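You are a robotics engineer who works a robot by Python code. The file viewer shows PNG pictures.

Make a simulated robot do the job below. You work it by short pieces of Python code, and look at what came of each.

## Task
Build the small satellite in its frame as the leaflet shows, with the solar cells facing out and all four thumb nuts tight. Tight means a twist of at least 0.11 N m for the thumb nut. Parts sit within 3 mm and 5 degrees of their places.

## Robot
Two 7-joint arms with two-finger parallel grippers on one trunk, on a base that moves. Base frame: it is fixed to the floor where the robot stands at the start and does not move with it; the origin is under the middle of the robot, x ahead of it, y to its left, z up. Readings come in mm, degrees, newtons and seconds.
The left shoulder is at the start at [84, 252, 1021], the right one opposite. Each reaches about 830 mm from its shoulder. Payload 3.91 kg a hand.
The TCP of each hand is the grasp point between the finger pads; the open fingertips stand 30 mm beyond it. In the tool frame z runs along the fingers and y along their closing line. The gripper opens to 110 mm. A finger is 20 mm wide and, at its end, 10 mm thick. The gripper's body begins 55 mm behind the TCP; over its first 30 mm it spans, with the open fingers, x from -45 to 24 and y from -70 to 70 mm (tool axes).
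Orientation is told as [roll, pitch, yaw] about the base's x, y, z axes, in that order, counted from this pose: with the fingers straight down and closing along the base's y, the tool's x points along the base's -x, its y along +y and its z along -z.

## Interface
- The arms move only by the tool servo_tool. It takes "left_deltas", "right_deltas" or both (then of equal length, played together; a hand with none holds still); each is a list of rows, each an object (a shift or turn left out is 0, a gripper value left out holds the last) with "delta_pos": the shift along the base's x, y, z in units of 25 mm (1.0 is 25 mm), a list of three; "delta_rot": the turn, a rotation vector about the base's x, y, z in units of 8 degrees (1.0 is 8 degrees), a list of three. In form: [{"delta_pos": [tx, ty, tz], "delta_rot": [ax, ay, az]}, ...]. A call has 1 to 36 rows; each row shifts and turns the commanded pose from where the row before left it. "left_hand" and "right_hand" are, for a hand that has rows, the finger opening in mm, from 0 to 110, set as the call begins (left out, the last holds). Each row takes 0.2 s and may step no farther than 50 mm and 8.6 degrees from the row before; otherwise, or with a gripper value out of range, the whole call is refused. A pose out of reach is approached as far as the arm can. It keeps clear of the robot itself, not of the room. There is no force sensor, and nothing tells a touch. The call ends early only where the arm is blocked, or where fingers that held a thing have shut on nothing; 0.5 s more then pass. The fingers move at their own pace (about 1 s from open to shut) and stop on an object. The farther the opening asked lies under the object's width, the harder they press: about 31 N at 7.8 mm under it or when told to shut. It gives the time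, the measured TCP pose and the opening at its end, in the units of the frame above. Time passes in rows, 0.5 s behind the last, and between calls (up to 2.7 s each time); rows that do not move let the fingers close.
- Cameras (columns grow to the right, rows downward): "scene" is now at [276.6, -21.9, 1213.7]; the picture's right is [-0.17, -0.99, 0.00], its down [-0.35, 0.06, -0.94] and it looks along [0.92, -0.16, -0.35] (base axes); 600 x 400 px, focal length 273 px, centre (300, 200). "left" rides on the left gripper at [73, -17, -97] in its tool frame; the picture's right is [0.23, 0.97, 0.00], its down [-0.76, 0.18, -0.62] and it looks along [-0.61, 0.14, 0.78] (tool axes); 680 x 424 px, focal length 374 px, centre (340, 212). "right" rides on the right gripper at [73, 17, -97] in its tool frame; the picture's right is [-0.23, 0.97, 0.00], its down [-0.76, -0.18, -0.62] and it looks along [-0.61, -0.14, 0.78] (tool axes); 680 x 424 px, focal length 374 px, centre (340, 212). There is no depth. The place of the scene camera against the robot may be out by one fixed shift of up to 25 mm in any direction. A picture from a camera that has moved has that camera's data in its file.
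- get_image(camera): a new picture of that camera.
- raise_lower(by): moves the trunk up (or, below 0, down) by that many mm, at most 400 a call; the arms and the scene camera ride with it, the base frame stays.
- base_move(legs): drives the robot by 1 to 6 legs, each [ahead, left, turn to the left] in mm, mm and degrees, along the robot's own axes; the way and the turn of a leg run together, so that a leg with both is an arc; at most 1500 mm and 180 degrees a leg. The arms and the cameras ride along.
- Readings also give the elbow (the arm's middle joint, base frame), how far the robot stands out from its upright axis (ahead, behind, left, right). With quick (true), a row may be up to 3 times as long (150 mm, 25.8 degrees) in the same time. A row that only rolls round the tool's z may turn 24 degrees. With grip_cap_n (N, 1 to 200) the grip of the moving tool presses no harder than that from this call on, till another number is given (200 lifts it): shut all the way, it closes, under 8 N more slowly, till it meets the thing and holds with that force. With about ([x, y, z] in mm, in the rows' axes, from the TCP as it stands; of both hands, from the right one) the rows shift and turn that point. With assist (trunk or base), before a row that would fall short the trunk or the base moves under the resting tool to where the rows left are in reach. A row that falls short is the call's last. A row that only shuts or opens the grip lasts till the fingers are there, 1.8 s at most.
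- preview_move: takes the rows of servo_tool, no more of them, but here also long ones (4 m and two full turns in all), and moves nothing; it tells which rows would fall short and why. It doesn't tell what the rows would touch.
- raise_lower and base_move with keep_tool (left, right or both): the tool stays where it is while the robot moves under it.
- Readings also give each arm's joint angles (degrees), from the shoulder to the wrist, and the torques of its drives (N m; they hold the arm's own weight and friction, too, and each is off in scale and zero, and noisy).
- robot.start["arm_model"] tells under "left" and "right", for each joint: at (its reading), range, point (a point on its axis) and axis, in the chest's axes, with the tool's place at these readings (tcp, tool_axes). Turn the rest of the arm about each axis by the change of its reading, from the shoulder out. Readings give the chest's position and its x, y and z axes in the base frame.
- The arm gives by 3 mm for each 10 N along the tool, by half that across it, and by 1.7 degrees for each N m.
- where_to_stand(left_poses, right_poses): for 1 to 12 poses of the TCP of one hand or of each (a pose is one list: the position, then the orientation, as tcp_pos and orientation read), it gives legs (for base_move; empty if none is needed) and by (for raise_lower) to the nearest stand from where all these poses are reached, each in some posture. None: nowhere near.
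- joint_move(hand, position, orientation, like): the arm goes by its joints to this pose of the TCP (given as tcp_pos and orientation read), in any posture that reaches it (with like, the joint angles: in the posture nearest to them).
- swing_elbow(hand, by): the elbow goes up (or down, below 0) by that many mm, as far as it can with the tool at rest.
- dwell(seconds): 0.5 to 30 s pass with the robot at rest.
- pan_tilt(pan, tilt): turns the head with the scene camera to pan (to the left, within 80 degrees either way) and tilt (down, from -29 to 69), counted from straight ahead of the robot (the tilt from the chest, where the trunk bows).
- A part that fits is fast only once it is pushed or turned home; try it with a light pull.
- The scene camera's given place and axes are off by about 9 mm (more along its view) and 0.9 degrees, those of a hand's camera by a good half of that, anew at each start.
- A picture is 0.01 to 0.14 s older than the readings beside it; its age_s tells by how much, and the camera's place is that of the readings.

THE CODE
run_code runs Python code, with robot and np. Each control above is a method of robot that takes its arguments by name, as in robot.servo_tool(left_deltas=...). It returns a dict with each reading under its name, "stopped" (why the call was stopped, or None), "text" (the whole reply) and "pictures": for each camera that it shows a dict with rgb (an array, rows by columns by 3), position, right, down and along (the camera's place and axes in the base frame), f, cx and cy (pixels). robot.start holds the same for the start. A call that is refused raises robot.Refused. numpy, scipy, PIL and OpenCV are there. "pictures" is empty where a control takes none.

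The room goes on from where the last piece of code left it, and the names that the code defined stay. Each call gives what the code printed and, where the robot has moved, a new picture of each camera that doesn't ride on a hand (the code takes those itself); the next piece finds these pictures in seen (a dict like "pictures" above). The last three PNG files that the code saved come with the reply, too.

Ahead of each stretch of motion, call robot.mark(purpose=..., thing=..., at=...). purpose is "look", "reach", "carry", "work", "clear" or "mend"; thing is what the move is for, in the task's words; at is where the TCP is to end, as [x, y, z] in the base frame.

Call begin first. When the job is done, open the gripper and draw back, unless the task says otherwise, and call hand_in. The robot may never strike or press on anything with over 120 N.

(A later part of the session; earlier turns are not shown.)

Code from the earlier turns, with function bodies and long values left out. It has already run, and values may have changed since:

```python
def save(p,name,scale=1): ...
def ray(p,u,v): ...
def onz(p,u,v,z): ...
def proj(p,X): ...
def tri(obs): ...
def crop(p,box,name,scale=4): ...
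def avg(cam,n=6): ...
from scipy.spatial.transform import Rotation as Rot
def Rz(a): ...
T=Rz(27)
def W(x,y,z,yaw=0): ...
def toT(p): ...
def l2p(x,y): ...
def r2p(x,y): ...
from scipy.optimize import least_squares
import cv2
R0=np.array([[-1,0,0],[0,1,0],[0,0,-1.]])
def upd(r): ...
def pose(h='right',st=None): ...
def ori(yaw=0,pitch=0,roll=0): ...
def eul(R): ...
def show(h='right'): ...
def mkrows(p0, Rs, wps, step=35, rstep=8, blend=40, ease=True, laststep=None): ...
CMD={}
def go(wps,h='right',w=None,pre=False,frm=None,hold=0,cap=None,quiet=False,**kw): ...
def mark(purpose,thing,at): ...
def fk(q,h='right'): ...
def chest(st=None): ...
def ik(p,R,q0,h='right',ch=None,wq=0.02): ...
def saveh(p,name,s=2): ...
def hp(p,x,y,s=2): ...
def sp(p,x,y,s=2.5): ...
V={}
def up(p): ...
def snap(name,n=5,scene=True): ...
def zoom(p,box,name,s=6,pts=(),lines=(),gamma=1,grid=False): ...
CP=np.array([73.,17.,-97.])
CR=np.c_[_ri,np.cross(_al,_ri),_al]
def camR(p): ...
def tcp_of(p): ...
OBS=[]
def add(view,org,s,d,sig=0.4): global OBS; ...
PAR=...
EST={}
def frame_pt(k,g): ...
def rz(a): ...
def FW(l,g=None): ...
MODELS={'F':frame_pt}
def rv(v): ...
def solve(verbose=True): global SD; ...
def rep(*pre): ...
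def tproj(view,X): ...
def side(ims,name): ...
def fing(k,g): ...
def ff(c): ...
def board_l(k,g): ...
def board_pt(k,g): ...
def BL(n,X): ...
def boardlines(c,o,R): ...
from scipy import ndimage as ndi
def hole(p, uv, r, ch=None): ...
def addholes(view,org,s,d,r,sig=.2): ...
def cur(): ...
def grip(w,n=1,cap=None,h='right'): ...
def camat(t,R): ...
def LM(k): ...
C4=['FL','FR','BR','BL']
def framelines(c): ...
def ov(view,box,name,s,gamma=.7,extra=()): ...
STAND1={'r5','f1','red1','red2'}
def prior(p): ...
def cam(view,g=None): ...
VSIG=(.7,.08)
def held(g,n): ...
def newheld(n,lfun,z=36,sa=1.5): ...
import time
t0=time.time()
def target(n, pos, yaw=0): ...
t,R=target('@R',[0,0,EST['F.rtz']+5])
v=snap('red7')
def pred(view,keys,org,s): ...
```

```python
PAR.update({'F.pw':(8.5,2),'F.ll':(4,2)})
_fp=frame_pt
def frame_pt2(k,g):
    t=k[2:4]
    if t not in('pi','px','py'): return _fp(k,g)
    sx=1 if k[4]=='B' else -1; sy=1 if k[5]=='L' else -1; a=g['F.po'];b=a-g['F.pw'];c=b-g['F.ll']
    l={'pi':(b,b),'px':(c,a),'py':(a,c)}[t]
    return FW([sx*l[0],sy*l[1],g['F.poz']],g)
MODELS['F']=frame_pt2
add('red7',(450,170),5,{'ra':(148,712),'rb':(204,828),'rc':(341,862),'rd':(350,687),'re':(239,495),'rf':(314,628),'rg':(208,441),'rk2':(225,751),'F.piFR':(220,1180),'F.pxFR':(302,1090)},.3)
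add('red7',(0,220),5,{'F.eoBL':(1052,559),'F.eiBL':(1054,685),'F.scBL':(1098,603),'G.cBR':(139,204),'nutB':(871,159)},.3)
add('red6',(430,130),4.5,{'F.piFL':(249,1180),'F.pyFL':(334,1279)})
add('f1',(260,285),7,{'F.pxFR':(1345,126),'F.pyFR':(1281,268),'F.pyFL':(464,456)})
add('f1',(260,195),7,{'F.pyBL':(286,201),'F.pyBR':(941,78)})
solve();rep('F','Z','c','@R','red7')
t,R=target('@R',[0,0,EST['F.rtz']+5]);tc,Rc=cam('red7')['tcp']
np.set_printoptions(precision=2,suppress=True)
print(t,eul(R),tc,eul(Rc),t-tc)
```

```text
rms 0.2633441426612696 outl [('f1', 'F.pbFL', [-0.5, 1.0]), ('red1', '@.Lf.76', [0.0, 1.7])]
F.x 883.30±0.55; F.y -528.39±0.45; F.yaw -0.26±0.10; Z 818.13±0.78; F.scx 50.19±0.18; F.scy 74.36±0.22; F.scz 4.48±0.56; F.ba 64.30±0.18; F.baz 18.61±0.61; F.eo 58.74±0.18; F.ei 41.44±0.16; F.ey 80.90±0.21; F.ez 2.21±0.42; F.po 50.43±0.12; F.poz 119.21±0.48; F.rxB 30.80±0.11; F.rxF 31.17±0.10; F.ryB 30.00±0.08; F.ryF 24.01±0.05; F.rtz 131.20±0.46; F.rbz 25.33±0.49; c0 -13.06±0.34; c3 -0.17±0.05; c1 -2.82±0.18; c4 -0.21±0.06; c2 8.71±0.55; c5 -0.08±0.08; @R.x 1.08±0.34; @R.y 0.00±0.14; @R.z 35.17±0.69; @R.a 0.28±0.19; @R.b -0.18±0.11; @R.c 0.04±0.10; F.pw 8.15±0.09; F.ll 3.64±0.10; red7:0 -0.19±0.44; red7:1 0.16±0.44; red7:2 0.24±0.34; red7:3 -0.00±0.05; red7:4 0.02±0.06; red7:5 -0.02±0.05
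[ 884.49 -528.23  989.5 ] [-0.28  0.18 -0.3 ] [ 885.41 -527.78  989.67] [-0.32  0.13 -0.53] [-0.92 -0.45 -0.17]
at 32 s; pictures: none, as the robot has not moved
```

```python
def gray(p): return p['rgb'].mean(2)
def track(ref,new,keys=None,h=6,srch=7,thr=.85,sig=.3):
    cr,cn=cam(ref),cam(new); gr,gn=gray(V[ref]),gray(V[new]); out={}
    for o in [o for o in OBS if o[0]==ref and o[1][0]!='@' and (keys is None or o[1] in keys)]:
        X=LM(o[1]); 
        if (X-cn['position'])@cn['along']<20: continue
        u=proj(cn,X)
        if not(h+1<u[0]<679-h and h+1<u[1]<423-h): continue
        er=np.array(o[2:4])-proj(cr,X)
        gx,gy=np.meshgrid(np.arange(-h,h+.01,.25),np.arange(-h,h+.01,.25))
        d=cn['along']+((u[0]+gx-340)/cn['f'])[...,None]*cn['right']+((u[1]+gy-212)/cn['f'])[...,None]*cn['down']
        Y=cn['position']+d*((X[2]-cn['position'][2])/d[...,2])[...,None]
        ur=proj(cr,Y)+er
        tp=ndi.map_coordinates(gr,[ur[...,1]-.5,ur[...,0]-.5],order=3,mode='nearest').astype(np.float32)
        hx,hy=np.meshgrid(np.arange(-h-srch,h+srch+.01,.25),np.arange(-h-srch,h+srch+.01,.25))
        im=ndi.map_coordinates(gn,[u[1]+hy-.5,u[0]+hx-.5],order=3,mode='nearest').astype(np.float32)
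        m=cv2.matchTemplate(im,tp,cv2.TM_CCOEFF_NORMED); j,i=np.unravel_index(m.argmax(),m.shape)
        if m.max()<thr or min(i,j)==0 or max(i,j)==m.shape[0]-1: continue
        di=(m[j,i-1]-m[j,i+1])/2/(m[j,i-1]-2*m[j,i]+m[j,i+1]); dj=(m[j-1,i]-m[j+1,i])/2/(m[j-1,i]-2*m[j,i]+m[j+1,i])
        out[o[1]]=u+np.array([i+di,j+dj])*.25-srch
    add(new,(0,0),1,out,sig); print('tracked',list(out)); return out
def fitview(view):
    ob=[o for o in OBS if o[0]==view and o[1][0]!='@']; X=np.array([LM(o[1]) for o in ob]); UV=np.array([o[2:4] for o in ob]); SG=np.array([o[4] for o in ob])
    nm=['%s:%d'%(view,i) for i in range(6)]
    def f(x,raw=False):
        g=dict(EST);g.update(zip(nm,x)); e=proj(cam(view,g),X)-UV
        if raw: return e
        z=(e/SG[:,None]).ravel(); z=np.sign(z)*np.sqrt(4*np.log1p(z*z/4))
        return np.r_[z,x[:3]/VSIG[0],x[3:]/VSIG[1]]
    s=least_squares(lambda x:np.r_[(f(x,True)/1).ravel(),x[:3]/VSIG[0],x[3:]/VSIG[1]],np.zeros(6),loss='soft_l1')
    s=least_squares(f,s.x); EST.update(zip(nm,s.x)); e=f(s.x,True)
    bad=[o for o,x in zip(ob,e) if np.abs(x).max()>4*o[4]]
    for o in bad: OBS.remove(o)
    print(view,'n',len(ob),'med',np.median(np.abs(e)).round(2),'d',s.x,'dropped',[o[1] for o in bad])
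    return cam(view)['tcp']
go([(t+[0,0,-3],R)],frm=(tc,Rc))
v=snap('red8',scene=False);track('red7','red8');tc,Rc=fitview('red8');print(t-tc,eul(R)-eul(Rc))
```

```text
t 32.6 right [ 884.22 -528.98  986.1 ] [-0.4  0.1  0.1] w 49.7 stopped None
   q [131.1, 83.1, -91.2, 130.1, 98.4, -98.0, 47.7] tau [9.11, -1.92, 7.18, -0.45, -0.04, 0.08, -0.04] elbow [ 658. -732. 1129.] chest [ 574. -152. 1126.]
tracked ['ra', 'rb', 'rc', 'rd', 're', 'rf', 'rg', 'rk2', 'F.piFR', 'F.pxFR', 'F.eoBL', 'F.eiBL', 'F.scBL', 'G.cBR']
red8 n 14 med 0.07 d [ 0.82  0.96 -0.24  0.01  0.04 -0.09] dropped []
[-0.39 -0.37  3.64] [ 0.04  0.02 -0.28]
at 33 s; pictures: scene
```

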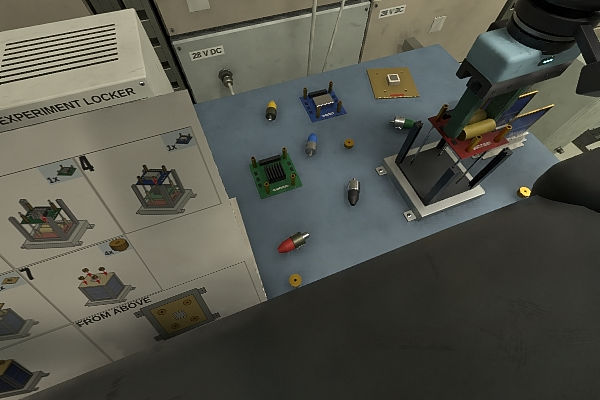

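```python
def heldshift(a,b,n):
    return np.array([hole(V[b],o[2:4],9 if o[3]>280 else 5.3)[0]-o[2:4] for o in OBS if o[0]==a and o[1].startswith(n+'.h')]).ravel()
go([(t+[0,0,-11],rv([0,0,.14])@R)],frm=(tc,Rc),step=3)
v=snap('red9',scene=False);track('red7','red9');tc,Rc=fitview('red9');print(t-tc,eul(R)-eul(Rc),heldshift('red6','red9','@R'))
```

```text
t 33.7 right [ 884.89 -528.77  979.4 ] [-0.4  0.   0.1] w 49.7 stopped None
   q [130.2, 83.5, -91.6, 130.5, 97.4, -97.0, 47.5] tau [8.72, -2.11, 6.92, -0.48, -0.01, 0.01, -0.02] elbow [ 656. -733. 1131.] chest [ 574. -152. 1126.]
tracked ['ra', 'rb', 'rc', 'rd', 're', 'rf', 'rg', 'rk2', 'F.piFR', 'F.pxFR', 'F.eoBL', 'F.eiBL', 'F.scBL', 'G.cBR']
red9 n 14 med 0.12 d [-0.25  1.1  -0.14 -0.01  0.05 -0.01] dropped []
[ 0.24  0.19 10.7 ] [ 0.04  0.09 -0.26] [ 0.29  0.34  0.05 -0.04  0.03 -0.01]
at 34 s; pictures: scene
```

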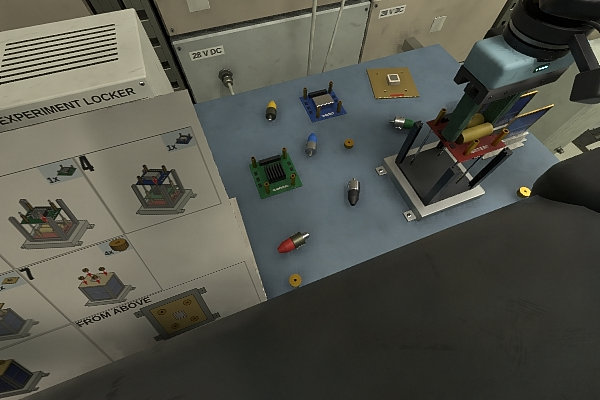

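```python
go([(np.r_[t[:2],890],R)],frm=(tc,Rc),step=12)
v=snap('red10');track('red7','red10',thr=.8);tc,Rc=fitview('red10');print(tc,t-tc,eul(R)-eul(Rc))
save(v,'a.png',2);zoom(V['s_red10'],(360,20,600,240),'b.png',5,gamma=.7)
```

```text
t 35.8 right [ 885.6  -529.35  891.1 ] [-0.2  0.1 -0.6] w 49.7 stopped None
   q [118.7, 83.8, -97.4, 131.0, 85.1, -84.8, 48.0] tau [8.46, 0.39, 6.85, 0.8, -0.09, -0.04, 0.04] elbow [ 658. -732. 1112.] chest [ 574. -152. 1126.]
tracked ['rb', 'rc', 'rd', 'rf', 'rg', 'rk2', 'F.eoBL', 'F.eiBL', 'F.scBL']
red10 n 9 med 0.45 d [-0.02  0.36 -0.74  0.01 -0.02 -0.03] dropped ['rf']
[ 884.29 -528.42  890.2 ] [ 0.2   0.19 99.3 ] [-0.07  0.07  0.3 ]
at 36 s; pictures: scene, a.png, b.png
```

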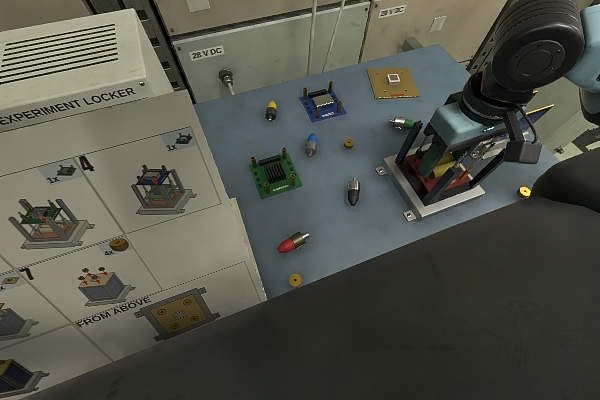

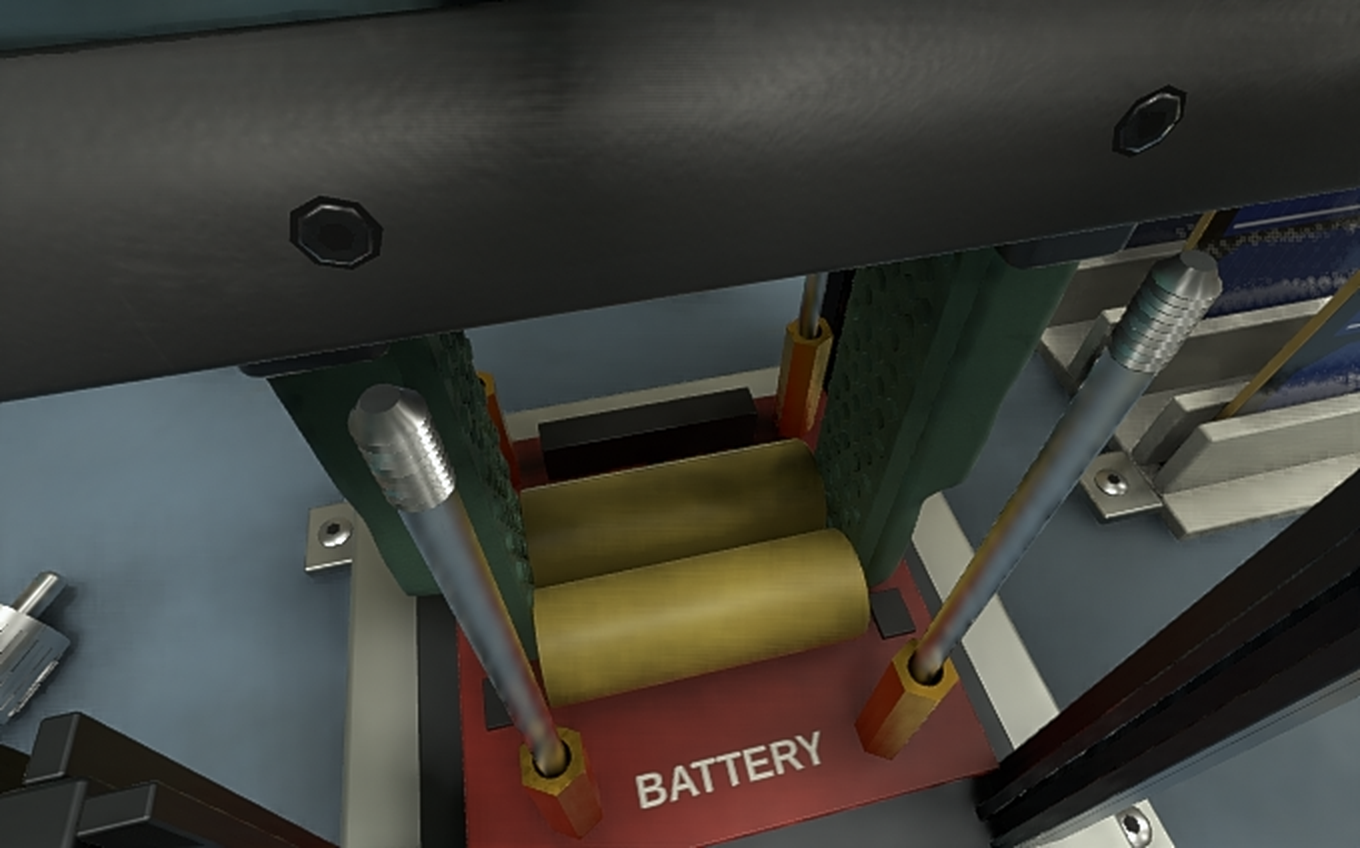

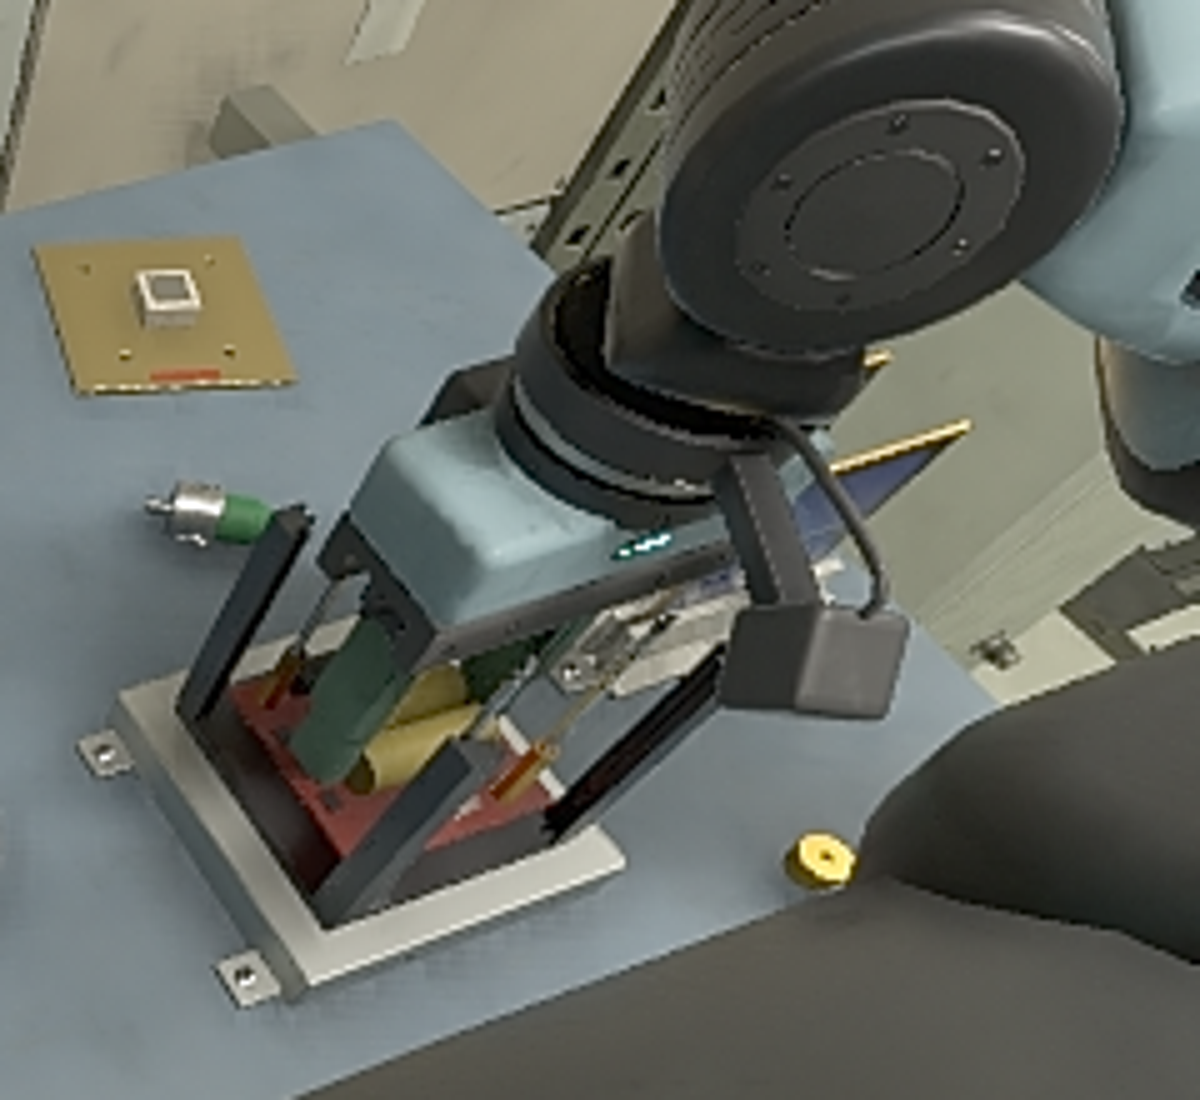

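```python
go([(np.r_[t[:2],877.5],R)],frm=CMD['right'],step=6)
v=snap('red11',scene=False);track('red10','red11',thr=.8);tc,Rc=fitview('red11');print(tc,t-tc,eul(R)-eul(Rc))
side([zoom(V['red10'],(0,170,240,424),'a.png',4,gamma=.7),zoom(V['red10'],(530,110,680,424),'a.png',4,gamma=.7)],'a.png')
save(v,'b.png',2)
```

```text
t 36.8 right [ 884.58 -529.17  878.4 ] [-0.1  0.  -0.3] w 49.7 stopped None
   q [117.1, 83.7, -98.1, 130.6, 83.7, -83.1, 47.7] tau [6.49, 0.61, 5.51, 0.02, -0.11, -0.6, 0.16] elbow [ 659. -731. 1112.] chest [ 573. -152. 1127.]
tracked ['rb', 'rc', 'rd', 'rg', 'rk2', 'F.eiBL', 'F.scBL']
red11 n 7 med 0.33 d [ 0.07  0.15 -0.27  0.05 -0.05 -0.1 ] dropped []
[ 884.44 -528.69  878.73] [  0.05   0.46 110.77] [-0.17  0.16  0.1 ]
at 37 s; pictures: scene, a.png, b.png
```

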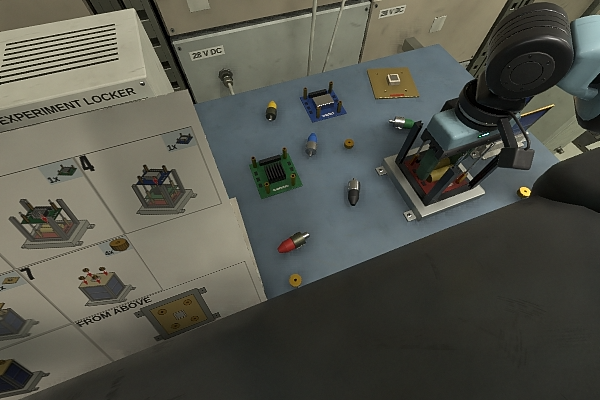

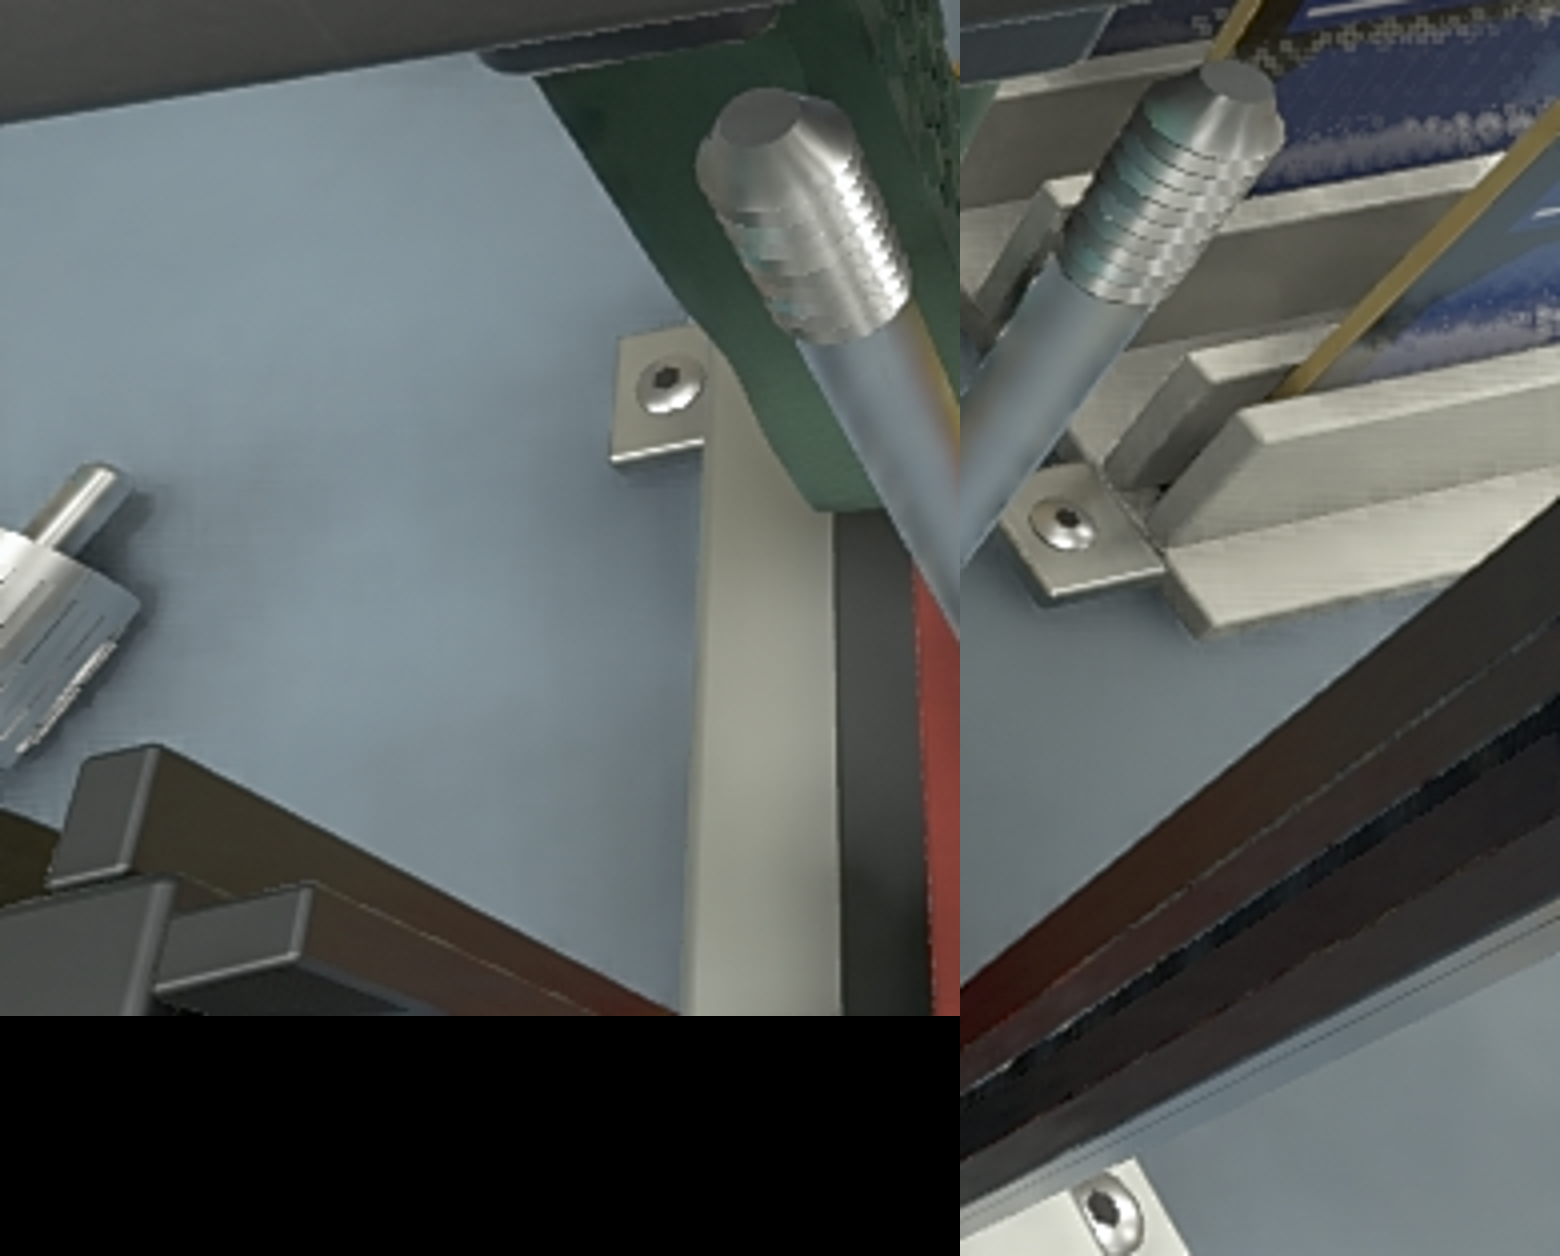

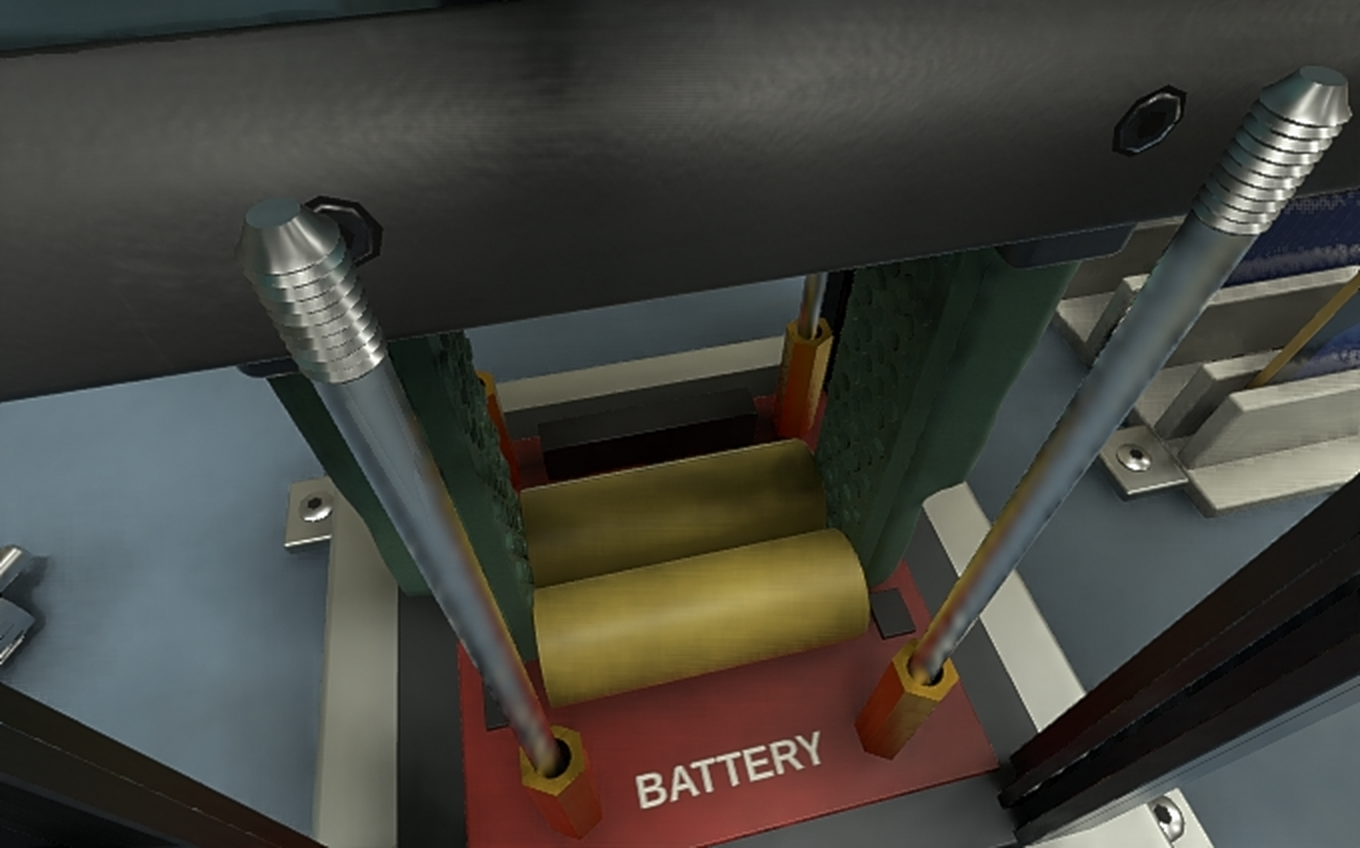

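```python
add('red10',(0,170),4,{'F.rtFL':(757,120),'F.piFL':(172,878)},.6)
add('red10',(0,170),4,{'F.eoBL':(617,335),'F.eiBL':(610,463),'F.scBL':(667,377)},.35)
add('red10',(530-240,110),4,{'F.rtFR':(1236,82)},.6)
add('red10',(530-240,110),4,{'F.eiFR':(1135,1159),'F.scFR':(1103,1209),'rk2':(1067,519)},.35)
add('red11',(0,0),2,{'F.rtFL':(273,212),'F.rtFR':(1322,76)},.8)
solve();rep('F','Z','c','G','@R')
c=cam('red6')
for zz in (14,17,20): print(zz,[BL('G',onz(c,15+x/6,220+y/6,EST['Z']+zz)) for x,y in [(246,503),(520,455),(572,233),(305,283)]])
print(BL('G',onz(c,15+315/6,220+556/6,EST['Z']+1.2)))
Z=EST['Z'];g_=np.array([EST['G.x'],EST['G.y'],Z+35])
mark('clear','red battery board',(884,-528,990))
grip(62)
mark('reach','green computer board',g_)
go([((884.4,-528.4,1000),None),((940,-390,1000),None),(g_+[-8,0,72],ori(EST['G.yaw']))],frm=CMD['right'],step=40,blend=30)
v=snap('g1')
l,p=boardlines(cam('g1'),np.array([EST['G.x'],EST['G.y'],Z]),rz(EST['G.yaw']))
zoom(v,(160,120,520,424),'a.png',4,pts=p,lines=l,gamma=.8);zoom(V['s_g1'],(360,80,540,240),'b.png',5,gamma=.7)
```

```text
rms 0.7696146098842845 outl [('f1', 'F.pbFL', [-0.6, 1.1]), ('red1', '@.Lf.76', [0.0, 1.7]), ('red10', 'F.eoBL', [0.8, 1.0]), ('red10', 'F.eiFR', [-7.9, -13.8])]
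F.x 883.21±0.42; F.y -528.79±0.29; F.yaw -0.26±0.09; Z 818.36±0.73; F.scx 50.07±0.14; F.scy 74.12±0.19; F.scz 4.59±0.45; F.ba 64.24±0.17; F.baz 18.67±0.60; F.eo 58.87±0.16; F.ei 41.56±0.14; F.ey 80.94±0.19; F.ez 2.27±0.40; F.po 50.47±0.11; F.poz 118.81±0.44; F.rxB 30.80±0.11; F.rxF 31.13±0.09; F.ryB 29.97±0.07; F.ryF 24.00±0.05; F.rtz 131.18±0.43; F.rbz 25.38±0.48; c0 -12.94±0.33; c3 -0.16±0.04; c1 -2.75±0.16; c4 -0.23±0.06; c2 8.62±0.54; c5 -0.07±0.08; G.x 996.61±0.61; G.y -267.21±0.51; G.yaw -0.33±0.13; @R.x 1.13±0.34; @R.y 0.02±0.14; @R.z 35.01±0.67; @R.a 0.27±0.18; @R.b -0.20±0.11; @R.c 0.04±0.09; F.pw 8.20±0.06; F.ll 3.76±0.06
14 [array([-13.35,  18.19,  14.  ]), array([-14.03, -13.58,  14.  ]), array([ 18.66, -14.92,  14.  ]), array([18.38, 18.16, 14.  ])]
17 [array([-15.26,  16.1 ,  17.  ]), array([-15.94, -15.3 ,  17.  ]), array([ 16.37, -16.62,  17.  ]), array([16.1 , 16.07, 17.  ])]
20 [array([-17.17,  14.01,  20.  ]), array([-17.84, -17.01,  20.  ]), array([ 14.09, -18.32,  20.  ]), array([13.81, 13.98, 20.  ])]
[-14.93  16.79   1.2 ]
t 37.4 right [ 884.21 -531.    877.4 ] [ 0.   0.  -0.3] w 61.6 stopped None
   q [117.0, 83.8, -98.2, 130.5, 83.5, -82.8, 47.5] tau [7.61, 0.69, 6.3, 0.83, -0.08, 0.06, -0.02] elbow [ 650. -731. 1107.] chest [ 573. -152. 1126.]
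t 40.2 right [ 988.04 -267.52  924.9 ] [ 0.1  0.2 -0.4] w 61.2 stopped None
   q [123.8, 32.2, -97.0, 108.6, 93.3, -84.8, 76.4] tau [17.5, 0.19, 7.76, -0.04, -0.05, 0.09, 0.0] elbow [ 887. -558. 1140.] chest [ 573. -154. 1127.]
at 40 s; pictures: scene, a.png, b.png
```

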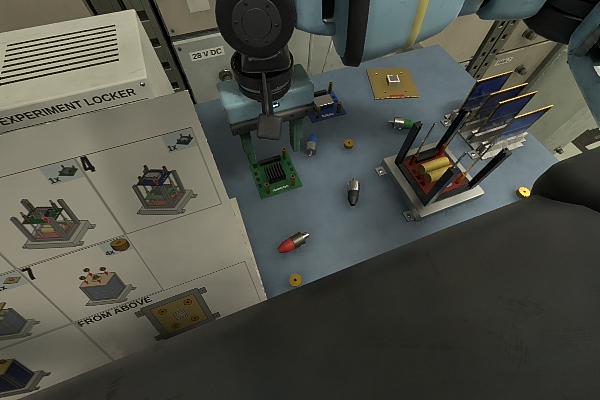

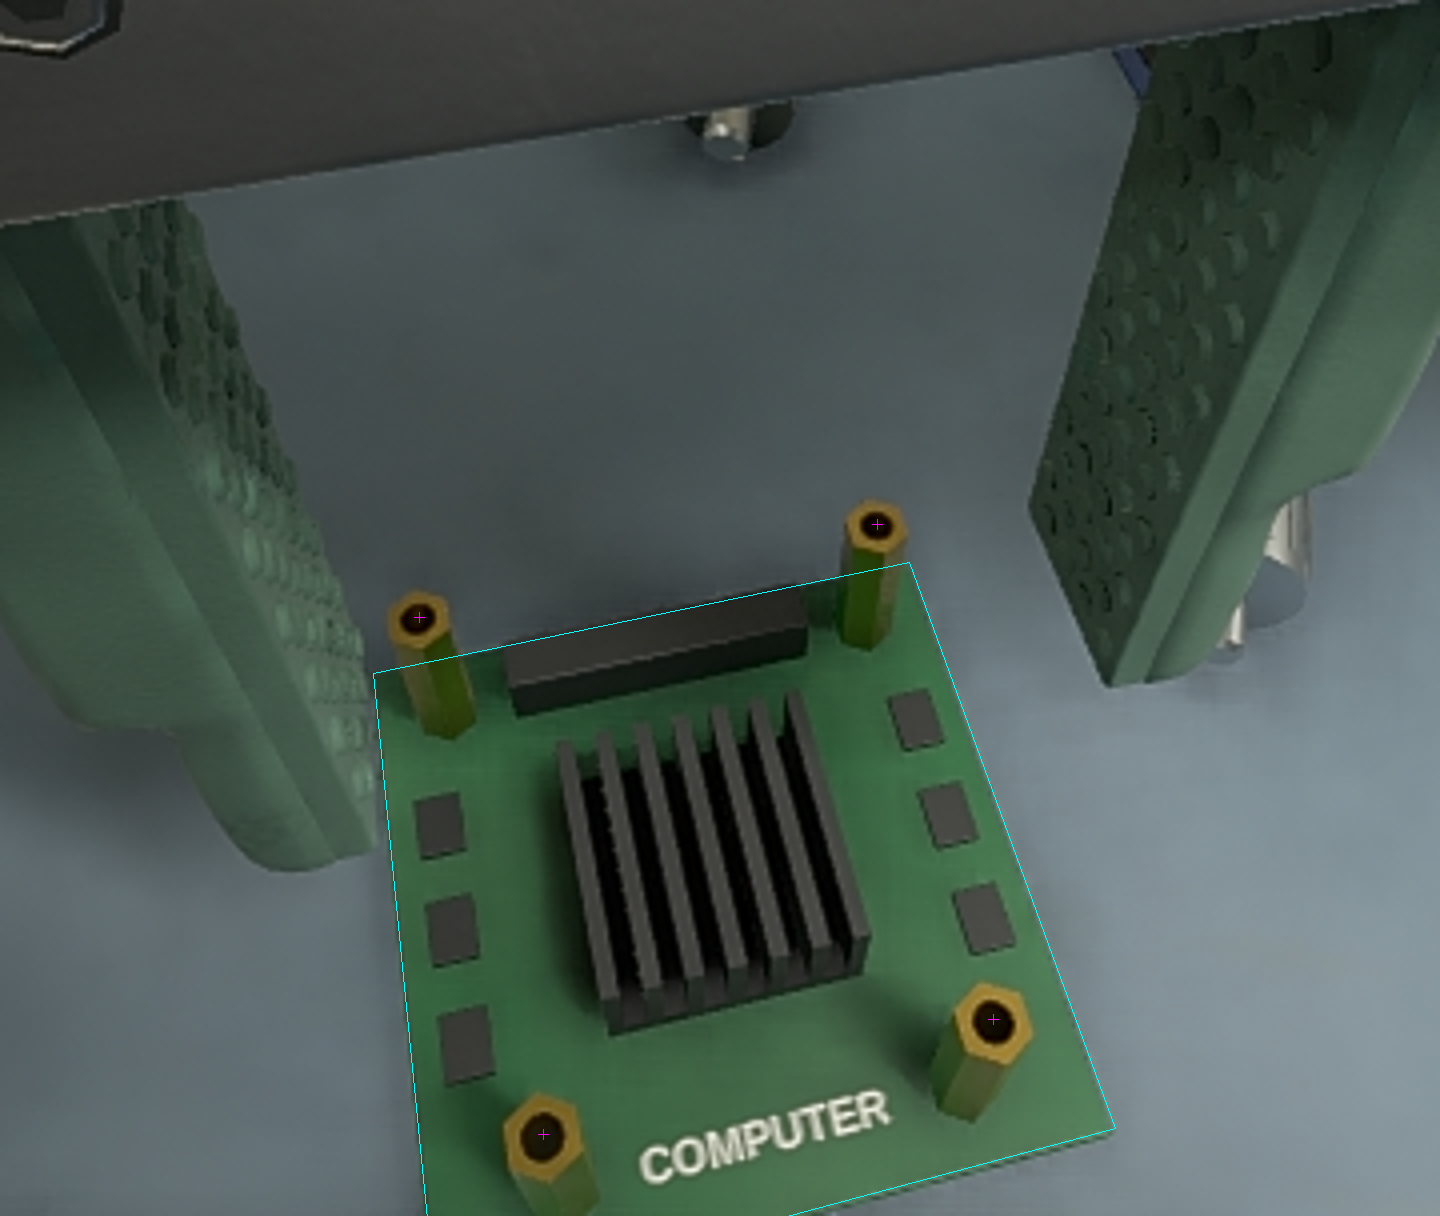

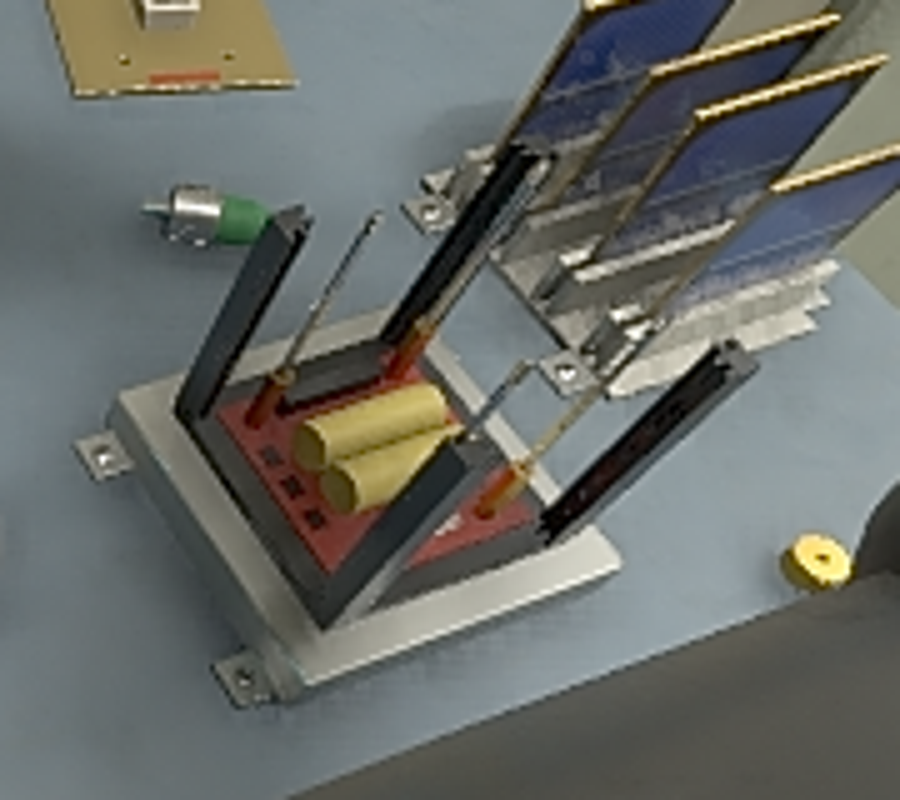

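```python
OBS=[o for o in OBS if not(o[0]=='red10' and o[1]=='F.eiFR')]
def autoholes(view,n,keys=C4,sig=.2):
    c=cam(view); d={}
    for k in keys:
        X=LM(n+'.h'+k)
        if n[0]=='@': X=c['tcp'][0]+c['tcp'][1]@X
        u=proj(c,X); r=2.0*c['f']/((X-c['position'])@c['along'])
        uv,ax=hole(V[view],u,r); d[n+'.h'+k]=uv; print(k,uv-u,ax/2/r,end=' | ')
    print(); add(view,(0,0),1,d,sig)
autoholes('g1','G');tc,Rc=fitview('g1')
g_=np.array([EST['G.x'],EST['G.y'],Z+35])
go([(g_+[0,0,30],ori(EST['G.yaw'])),(g_,None)],frm=(tc,Rc),step=25,blend=15,w=50)
v=snap('g2',scene=False)
l,p=boardlines(cam('g2'),np.array([EST['G.x'],EST['G.y'],Z]),rz(EST['G.yaw']))
zoom(v,(160,120,520,424),'a.png',2.5,pts=p,lines=l,gamma=.8)
```

```text
FL [-0.24  0.95] [1.11 1.27] | FR [-0.09  0.74] [1.06 1.23] | BR [-0.18  0.35] [0.92 1.09] | BL [-0.35  0.44] [0.95 1.14] | 
g1 n 4 med 0.04 d [ 0.32 -0.17 -0.16 -0.    0.01 -0.02] dropped []
t 41.6 right [ 996.41 -266.96  854.8 ] [ 0.2 -0.3 -0.5] w 49.4 stopped None
   q [118.4, 31.1, -101.8, 106.1, 86.2, -78.3, 75.9] tau [17.65, 0.26, 7.77, 0.65, -0.07, 0.07, 0.0] elbow [ 891. -552. 1103.] chest [ 573. -153. 1124.]
at 42 s; pictures: scene, a.png
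```

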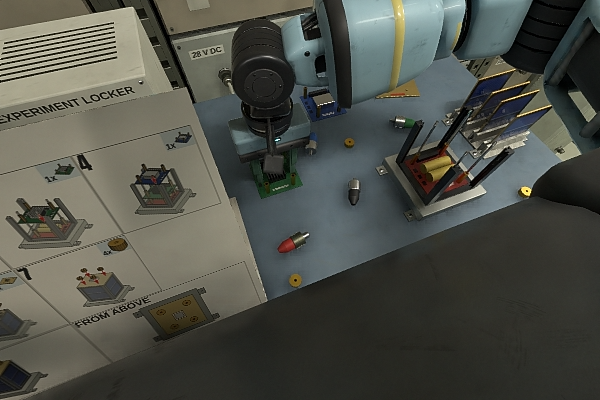

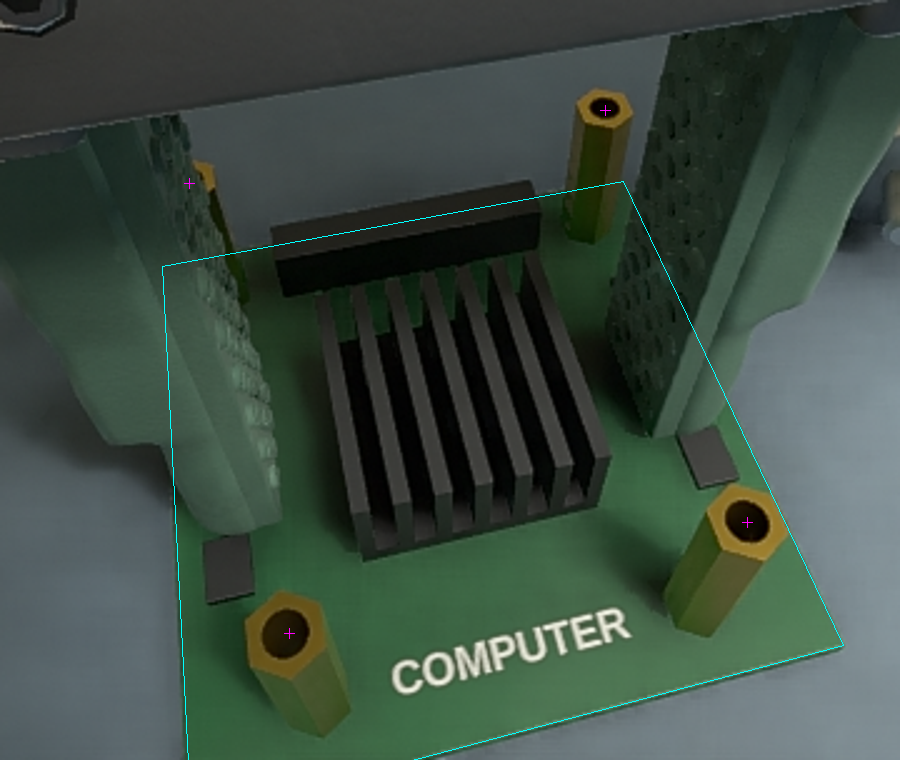

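```python
autoholes('g2','G',['FL','FR','BR']);tc,Rc=fitview('g2')
grip(0)
def setheld(n,src,tc,Rc,lfun=board_l):
    o=Rc.T@(np.array([EST[src+'.x'],EST[src+'.y'],EST['Z']])-tc); a=Rot.from_matrix(R0@Rc.T@rz(EST[src+'.yaw'])).as_rotvec(degrees=True)
    newheld(n,lfun)
    for k,m,s in zip('xyzabc',[o[0],0,o[2],a[0]/2,a[1],0],[.5,1,.5,.3,.15,.5]): PAR[n+'.'+k]=(m,s); EST[n+'.'+k]=m
    print(o,a)
def fitheld(n):
    ob=[o for o in OBS if o[1].startswith(n+'.')]; nm=[n+'.'+k for k in 'xyzabc']; mu=np.array([PAR[k][0] for k in nm]); sg=np.array([PAR[k][1] for k in nm])
    c=camat(np.zeros(3),np.eye(3))
    def f(x):
        g=dict(EST);g.update(zip(nm,x)); return np.r_[np.concatenate([(proj(c,MODELS[n](o[1],g))-o[2:4])/o[4] for o in ob]),(x-mu)/sg]
    s=least_squares(f,mu); EST.update(zip(nm,s.x)); print(n,s.x,'res',s.fun[:-6].round(1))
setheld('@G','G',tc,Rc)
v=snap('g3',scene=False);autoholes('g3','@G',['FL','FR'],.15);fitheld('@G')
def heldov(view,n,name='a.png',s=2.5):
    c=cam(view);o,Rh=held(EST,n); l,p=boardlines(c,c['tcp'][0]+c['tcp'][1]@o,c['tcp'][1]@Rh); zoom(V[view],(160,120,520,424),name,s,pts=p,lines=l,gamma=.8)
heldov('g3','@G')
```

```text
FL [-1.47  0.19] [1.11 1.26] | FR [ 0.04 -0.18] [1.02 1.25] | BR [-0.25 -1.01] [0.79 1.1 ] | 
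g2 n 3 med 0.02 d [ 0.19 -0.27 -0.73  0.   -0.    0.  ] dropped []
t 42.1 right [ 996.32 -267.13  854.6 ] [ 0.2 -0.3 -0.5] w 31.3 stopped None
   q [118.4, 31.1, -101.8, 106.1, 86.1, -78.3, 75.9] tau [18.07, -0.39, 7.58, 0.33, 0.0, -0.04, 0.03] elbow [ 891. -552. 1103.] chest [ 573. -153. 1124.]
[-0.22  0.17 35.49] [-0.21  0.28  0.21]
FL [ 0.62 -0.21] [1.1  1.25] | FR [ 0.56 -0.97] [1.01 1.25] | 
@G [-0.27 -0.07 35.33 -0.14  0.29  0.22] res [ 0.  -0.  -0.   0.1]
at 42 s; pictures: scene, a.png
```

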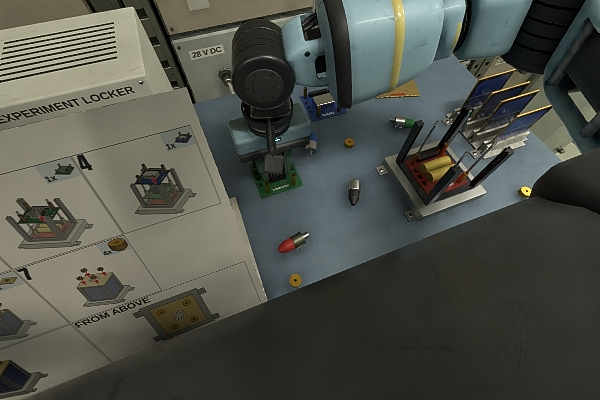

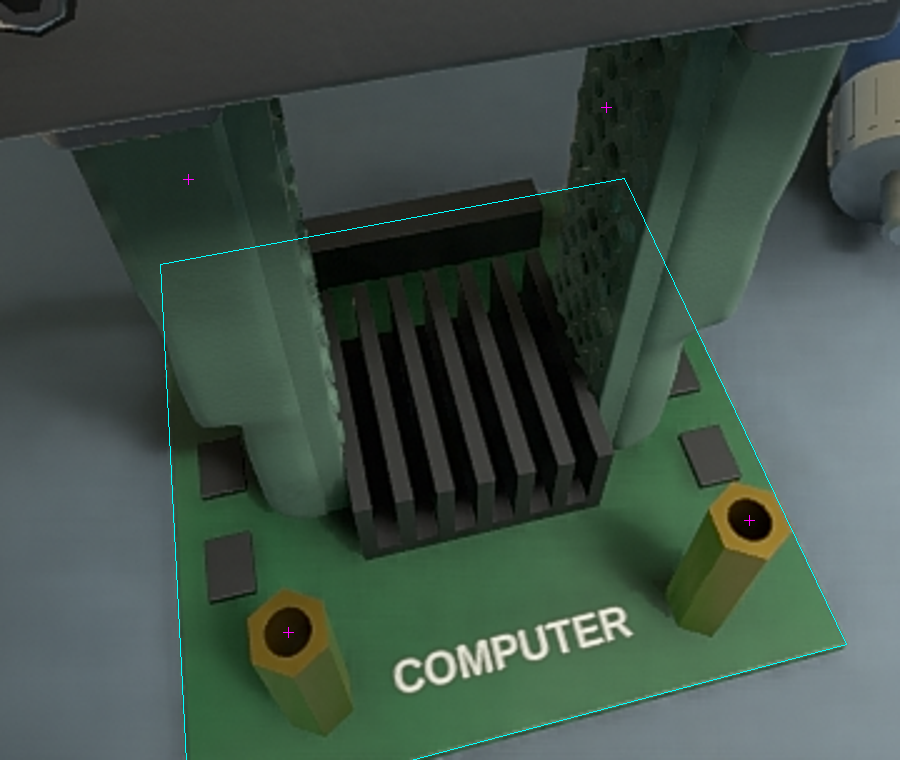

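```python
t,R=target('@G',[0,0,EST['F.rtz']+3.5]);print(t,eul(R))
mark('carry','green computer board',np.r_[t[:2],908])
go([(tc+[0,0,70],None),((950,-380,1006),R),(t+[0,0,15],R),(t,R)],frm=(tc,Rc),step=35,blend=30)
v=snap('g4',scene=False);track('red7','g4');tc,Rc=fitview('g4');print(t-tc,eul(R)-eul(Rc),heldshift('g3','g4','@G'))
```

```text
[ 882.76 -528.8   988.36] [ 0.14 -0.29 -0.47]
t 45.2 right [ 884.27 -528.89  988.3 ] [ 0.2 -0.3 -0.5] w 30.9 stopped None
   q [131.2, 83.8, -90.3, 130.4, 98.9, -98.0, 47.8] tau [8.51, -2.09, 7.04, -0.51, 0.01, 0.07, 0.04] elbow [ 658. -730. 1130.] chest [ 574. -153. 1124.]
tracked ['ra', 'rb', 'rc', 'rd', 're', 'rf', 'rg', 'rk2', 'F.piFR', 'F.pxFR', 'F.eoBL', 'F.eiBL', 'F.scBL']
g4 n 13 med 0.07 d [-0.3   0.39 -0.17 -0.03  0.02  0.01] dropped []
[-0.97 -0.05  0.12] [-0.02  0.03 -0.04] [-0.06 -0.03  0.   -0.1 ]
at 45 s; pictures: scene
```

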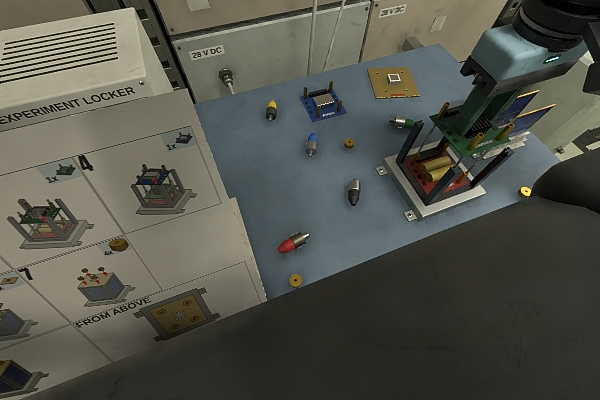

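```python
def rowsgo(pts,frm,h='right',w=None,cap=None,hold=0):
    # one row per given (pos,R)
    p0,Rs=frm; rows=[]
    for p,R in pts:
        R=Rs if R is None else R
        rows.append({'delta_pos':[float(x) for x in T@(np.array(p)-p0)/25],'delta_rot':[float(x) for x in T@Rot.from_matrix(R@Rs.T).as_rotvec(degrees=True)/8]}); p0,Rs=np.array(p,float),R
    a={h+'_deltas':rows+[{'delta_pos':[0,0,0]}]*hold}
    if w is not None: a[h+'_hand']=w
    if cap is not None: a['grip_cap_n']=cap
    r=upd(robot.servo_tool(**a)); CMD[h]=(p0,Rs); show(h)
    if r['stopped']: print('STOPPED',r['text'])
    return r
rowsgo([(t+[0,0,-1.5],R),(t+[0,0,-3],R),(t+[0,0,-6],R),(t+[0,0,-9.5],R)],(tc,Rc))
v=snap('g5',scene=False);track('red7','g5');tc,Rc=fitview('g5');print(t-tc,eul(R)-eul(Rc),heldshift('g3','g5','@G'))
```

```text
t 46.2 right [ 881.5  -528.38  979.3 ] [ 0.3 -0.3 -0.5] w 30.9 stopped None
   q [130.1, 84.2, -90.8, 131.0, 97.8, -96.8, 47.8] tau [8.54, -1.74, 6.89, -0.3, 0.02, 0.02, -0.02] elbow [ 654. -733. 1125.] chest [ 573. -153. 1124.]
tracked ['ra', 'rb', 'rc', 'rd', 're', 'rf', 'rg', 'rk2', 'F.piFR', 'F.pxFR', 'F.eoBL', 'F.eiBL', 'F.scBL']
g5 n 13 med 0.06 d [ 0.36  0.06  0.53 -0.05 -0.   -0.01] dropped []
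[ 0.48 -0.12  8.78] [-0.09  0.02  0.02] [-0.08 -0.09  0.02 -0.1 ]
at 46 s; pictures: scene
```

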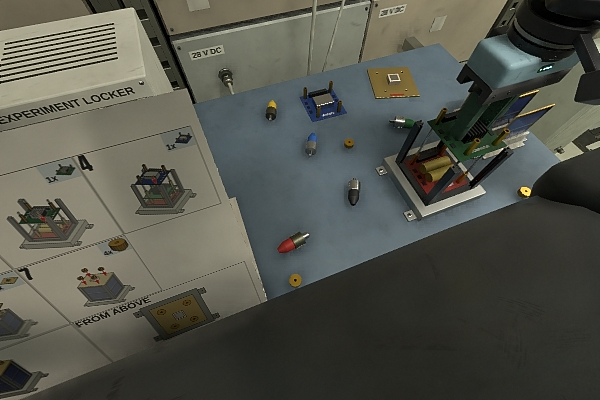

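```python
go([(np.r_[t[:2],907.3],R)],frm=(tc,Rc),step=12)
v=snap('g6',scene=False);track('red10','g6',thr=.8);tc,Rc=fitview('g6');print(tc,t-tc,eul(R)-eul(Rc));save(v,'a.png',1.5)
```

```text
t 48.1 right [ 883.55 -528.75  909.1 ] [ 0.2 -0.3 -0.5] w 30.9 stopped None
   q [120.7, 84.8, -95.6, 131.7, 87.7, -86.9, 47.4] tau [6.49, -0.83, 5.69, 0.03, 0.03, 0.13, -0.06] elbow [ 653. -735. 1116.] chest [ 573. -153. 1124.]
tracked ['rb', 'rc', 'rd', 'rg', 'F.rtFL', 'F.piFL', 'F.eiBL', 'F.scBL', 'rk2']
g6 n 9 med 0.11 d [-0.14 -0.04 -0.65  0.01 -0.04  0.05] dropped []
[ 882.73 -529.28  907.97] [ 0.03  0.49 80.4 ] [-0.06  0.05 -0.04]
at 48 s; pictures: scene, a.png
```

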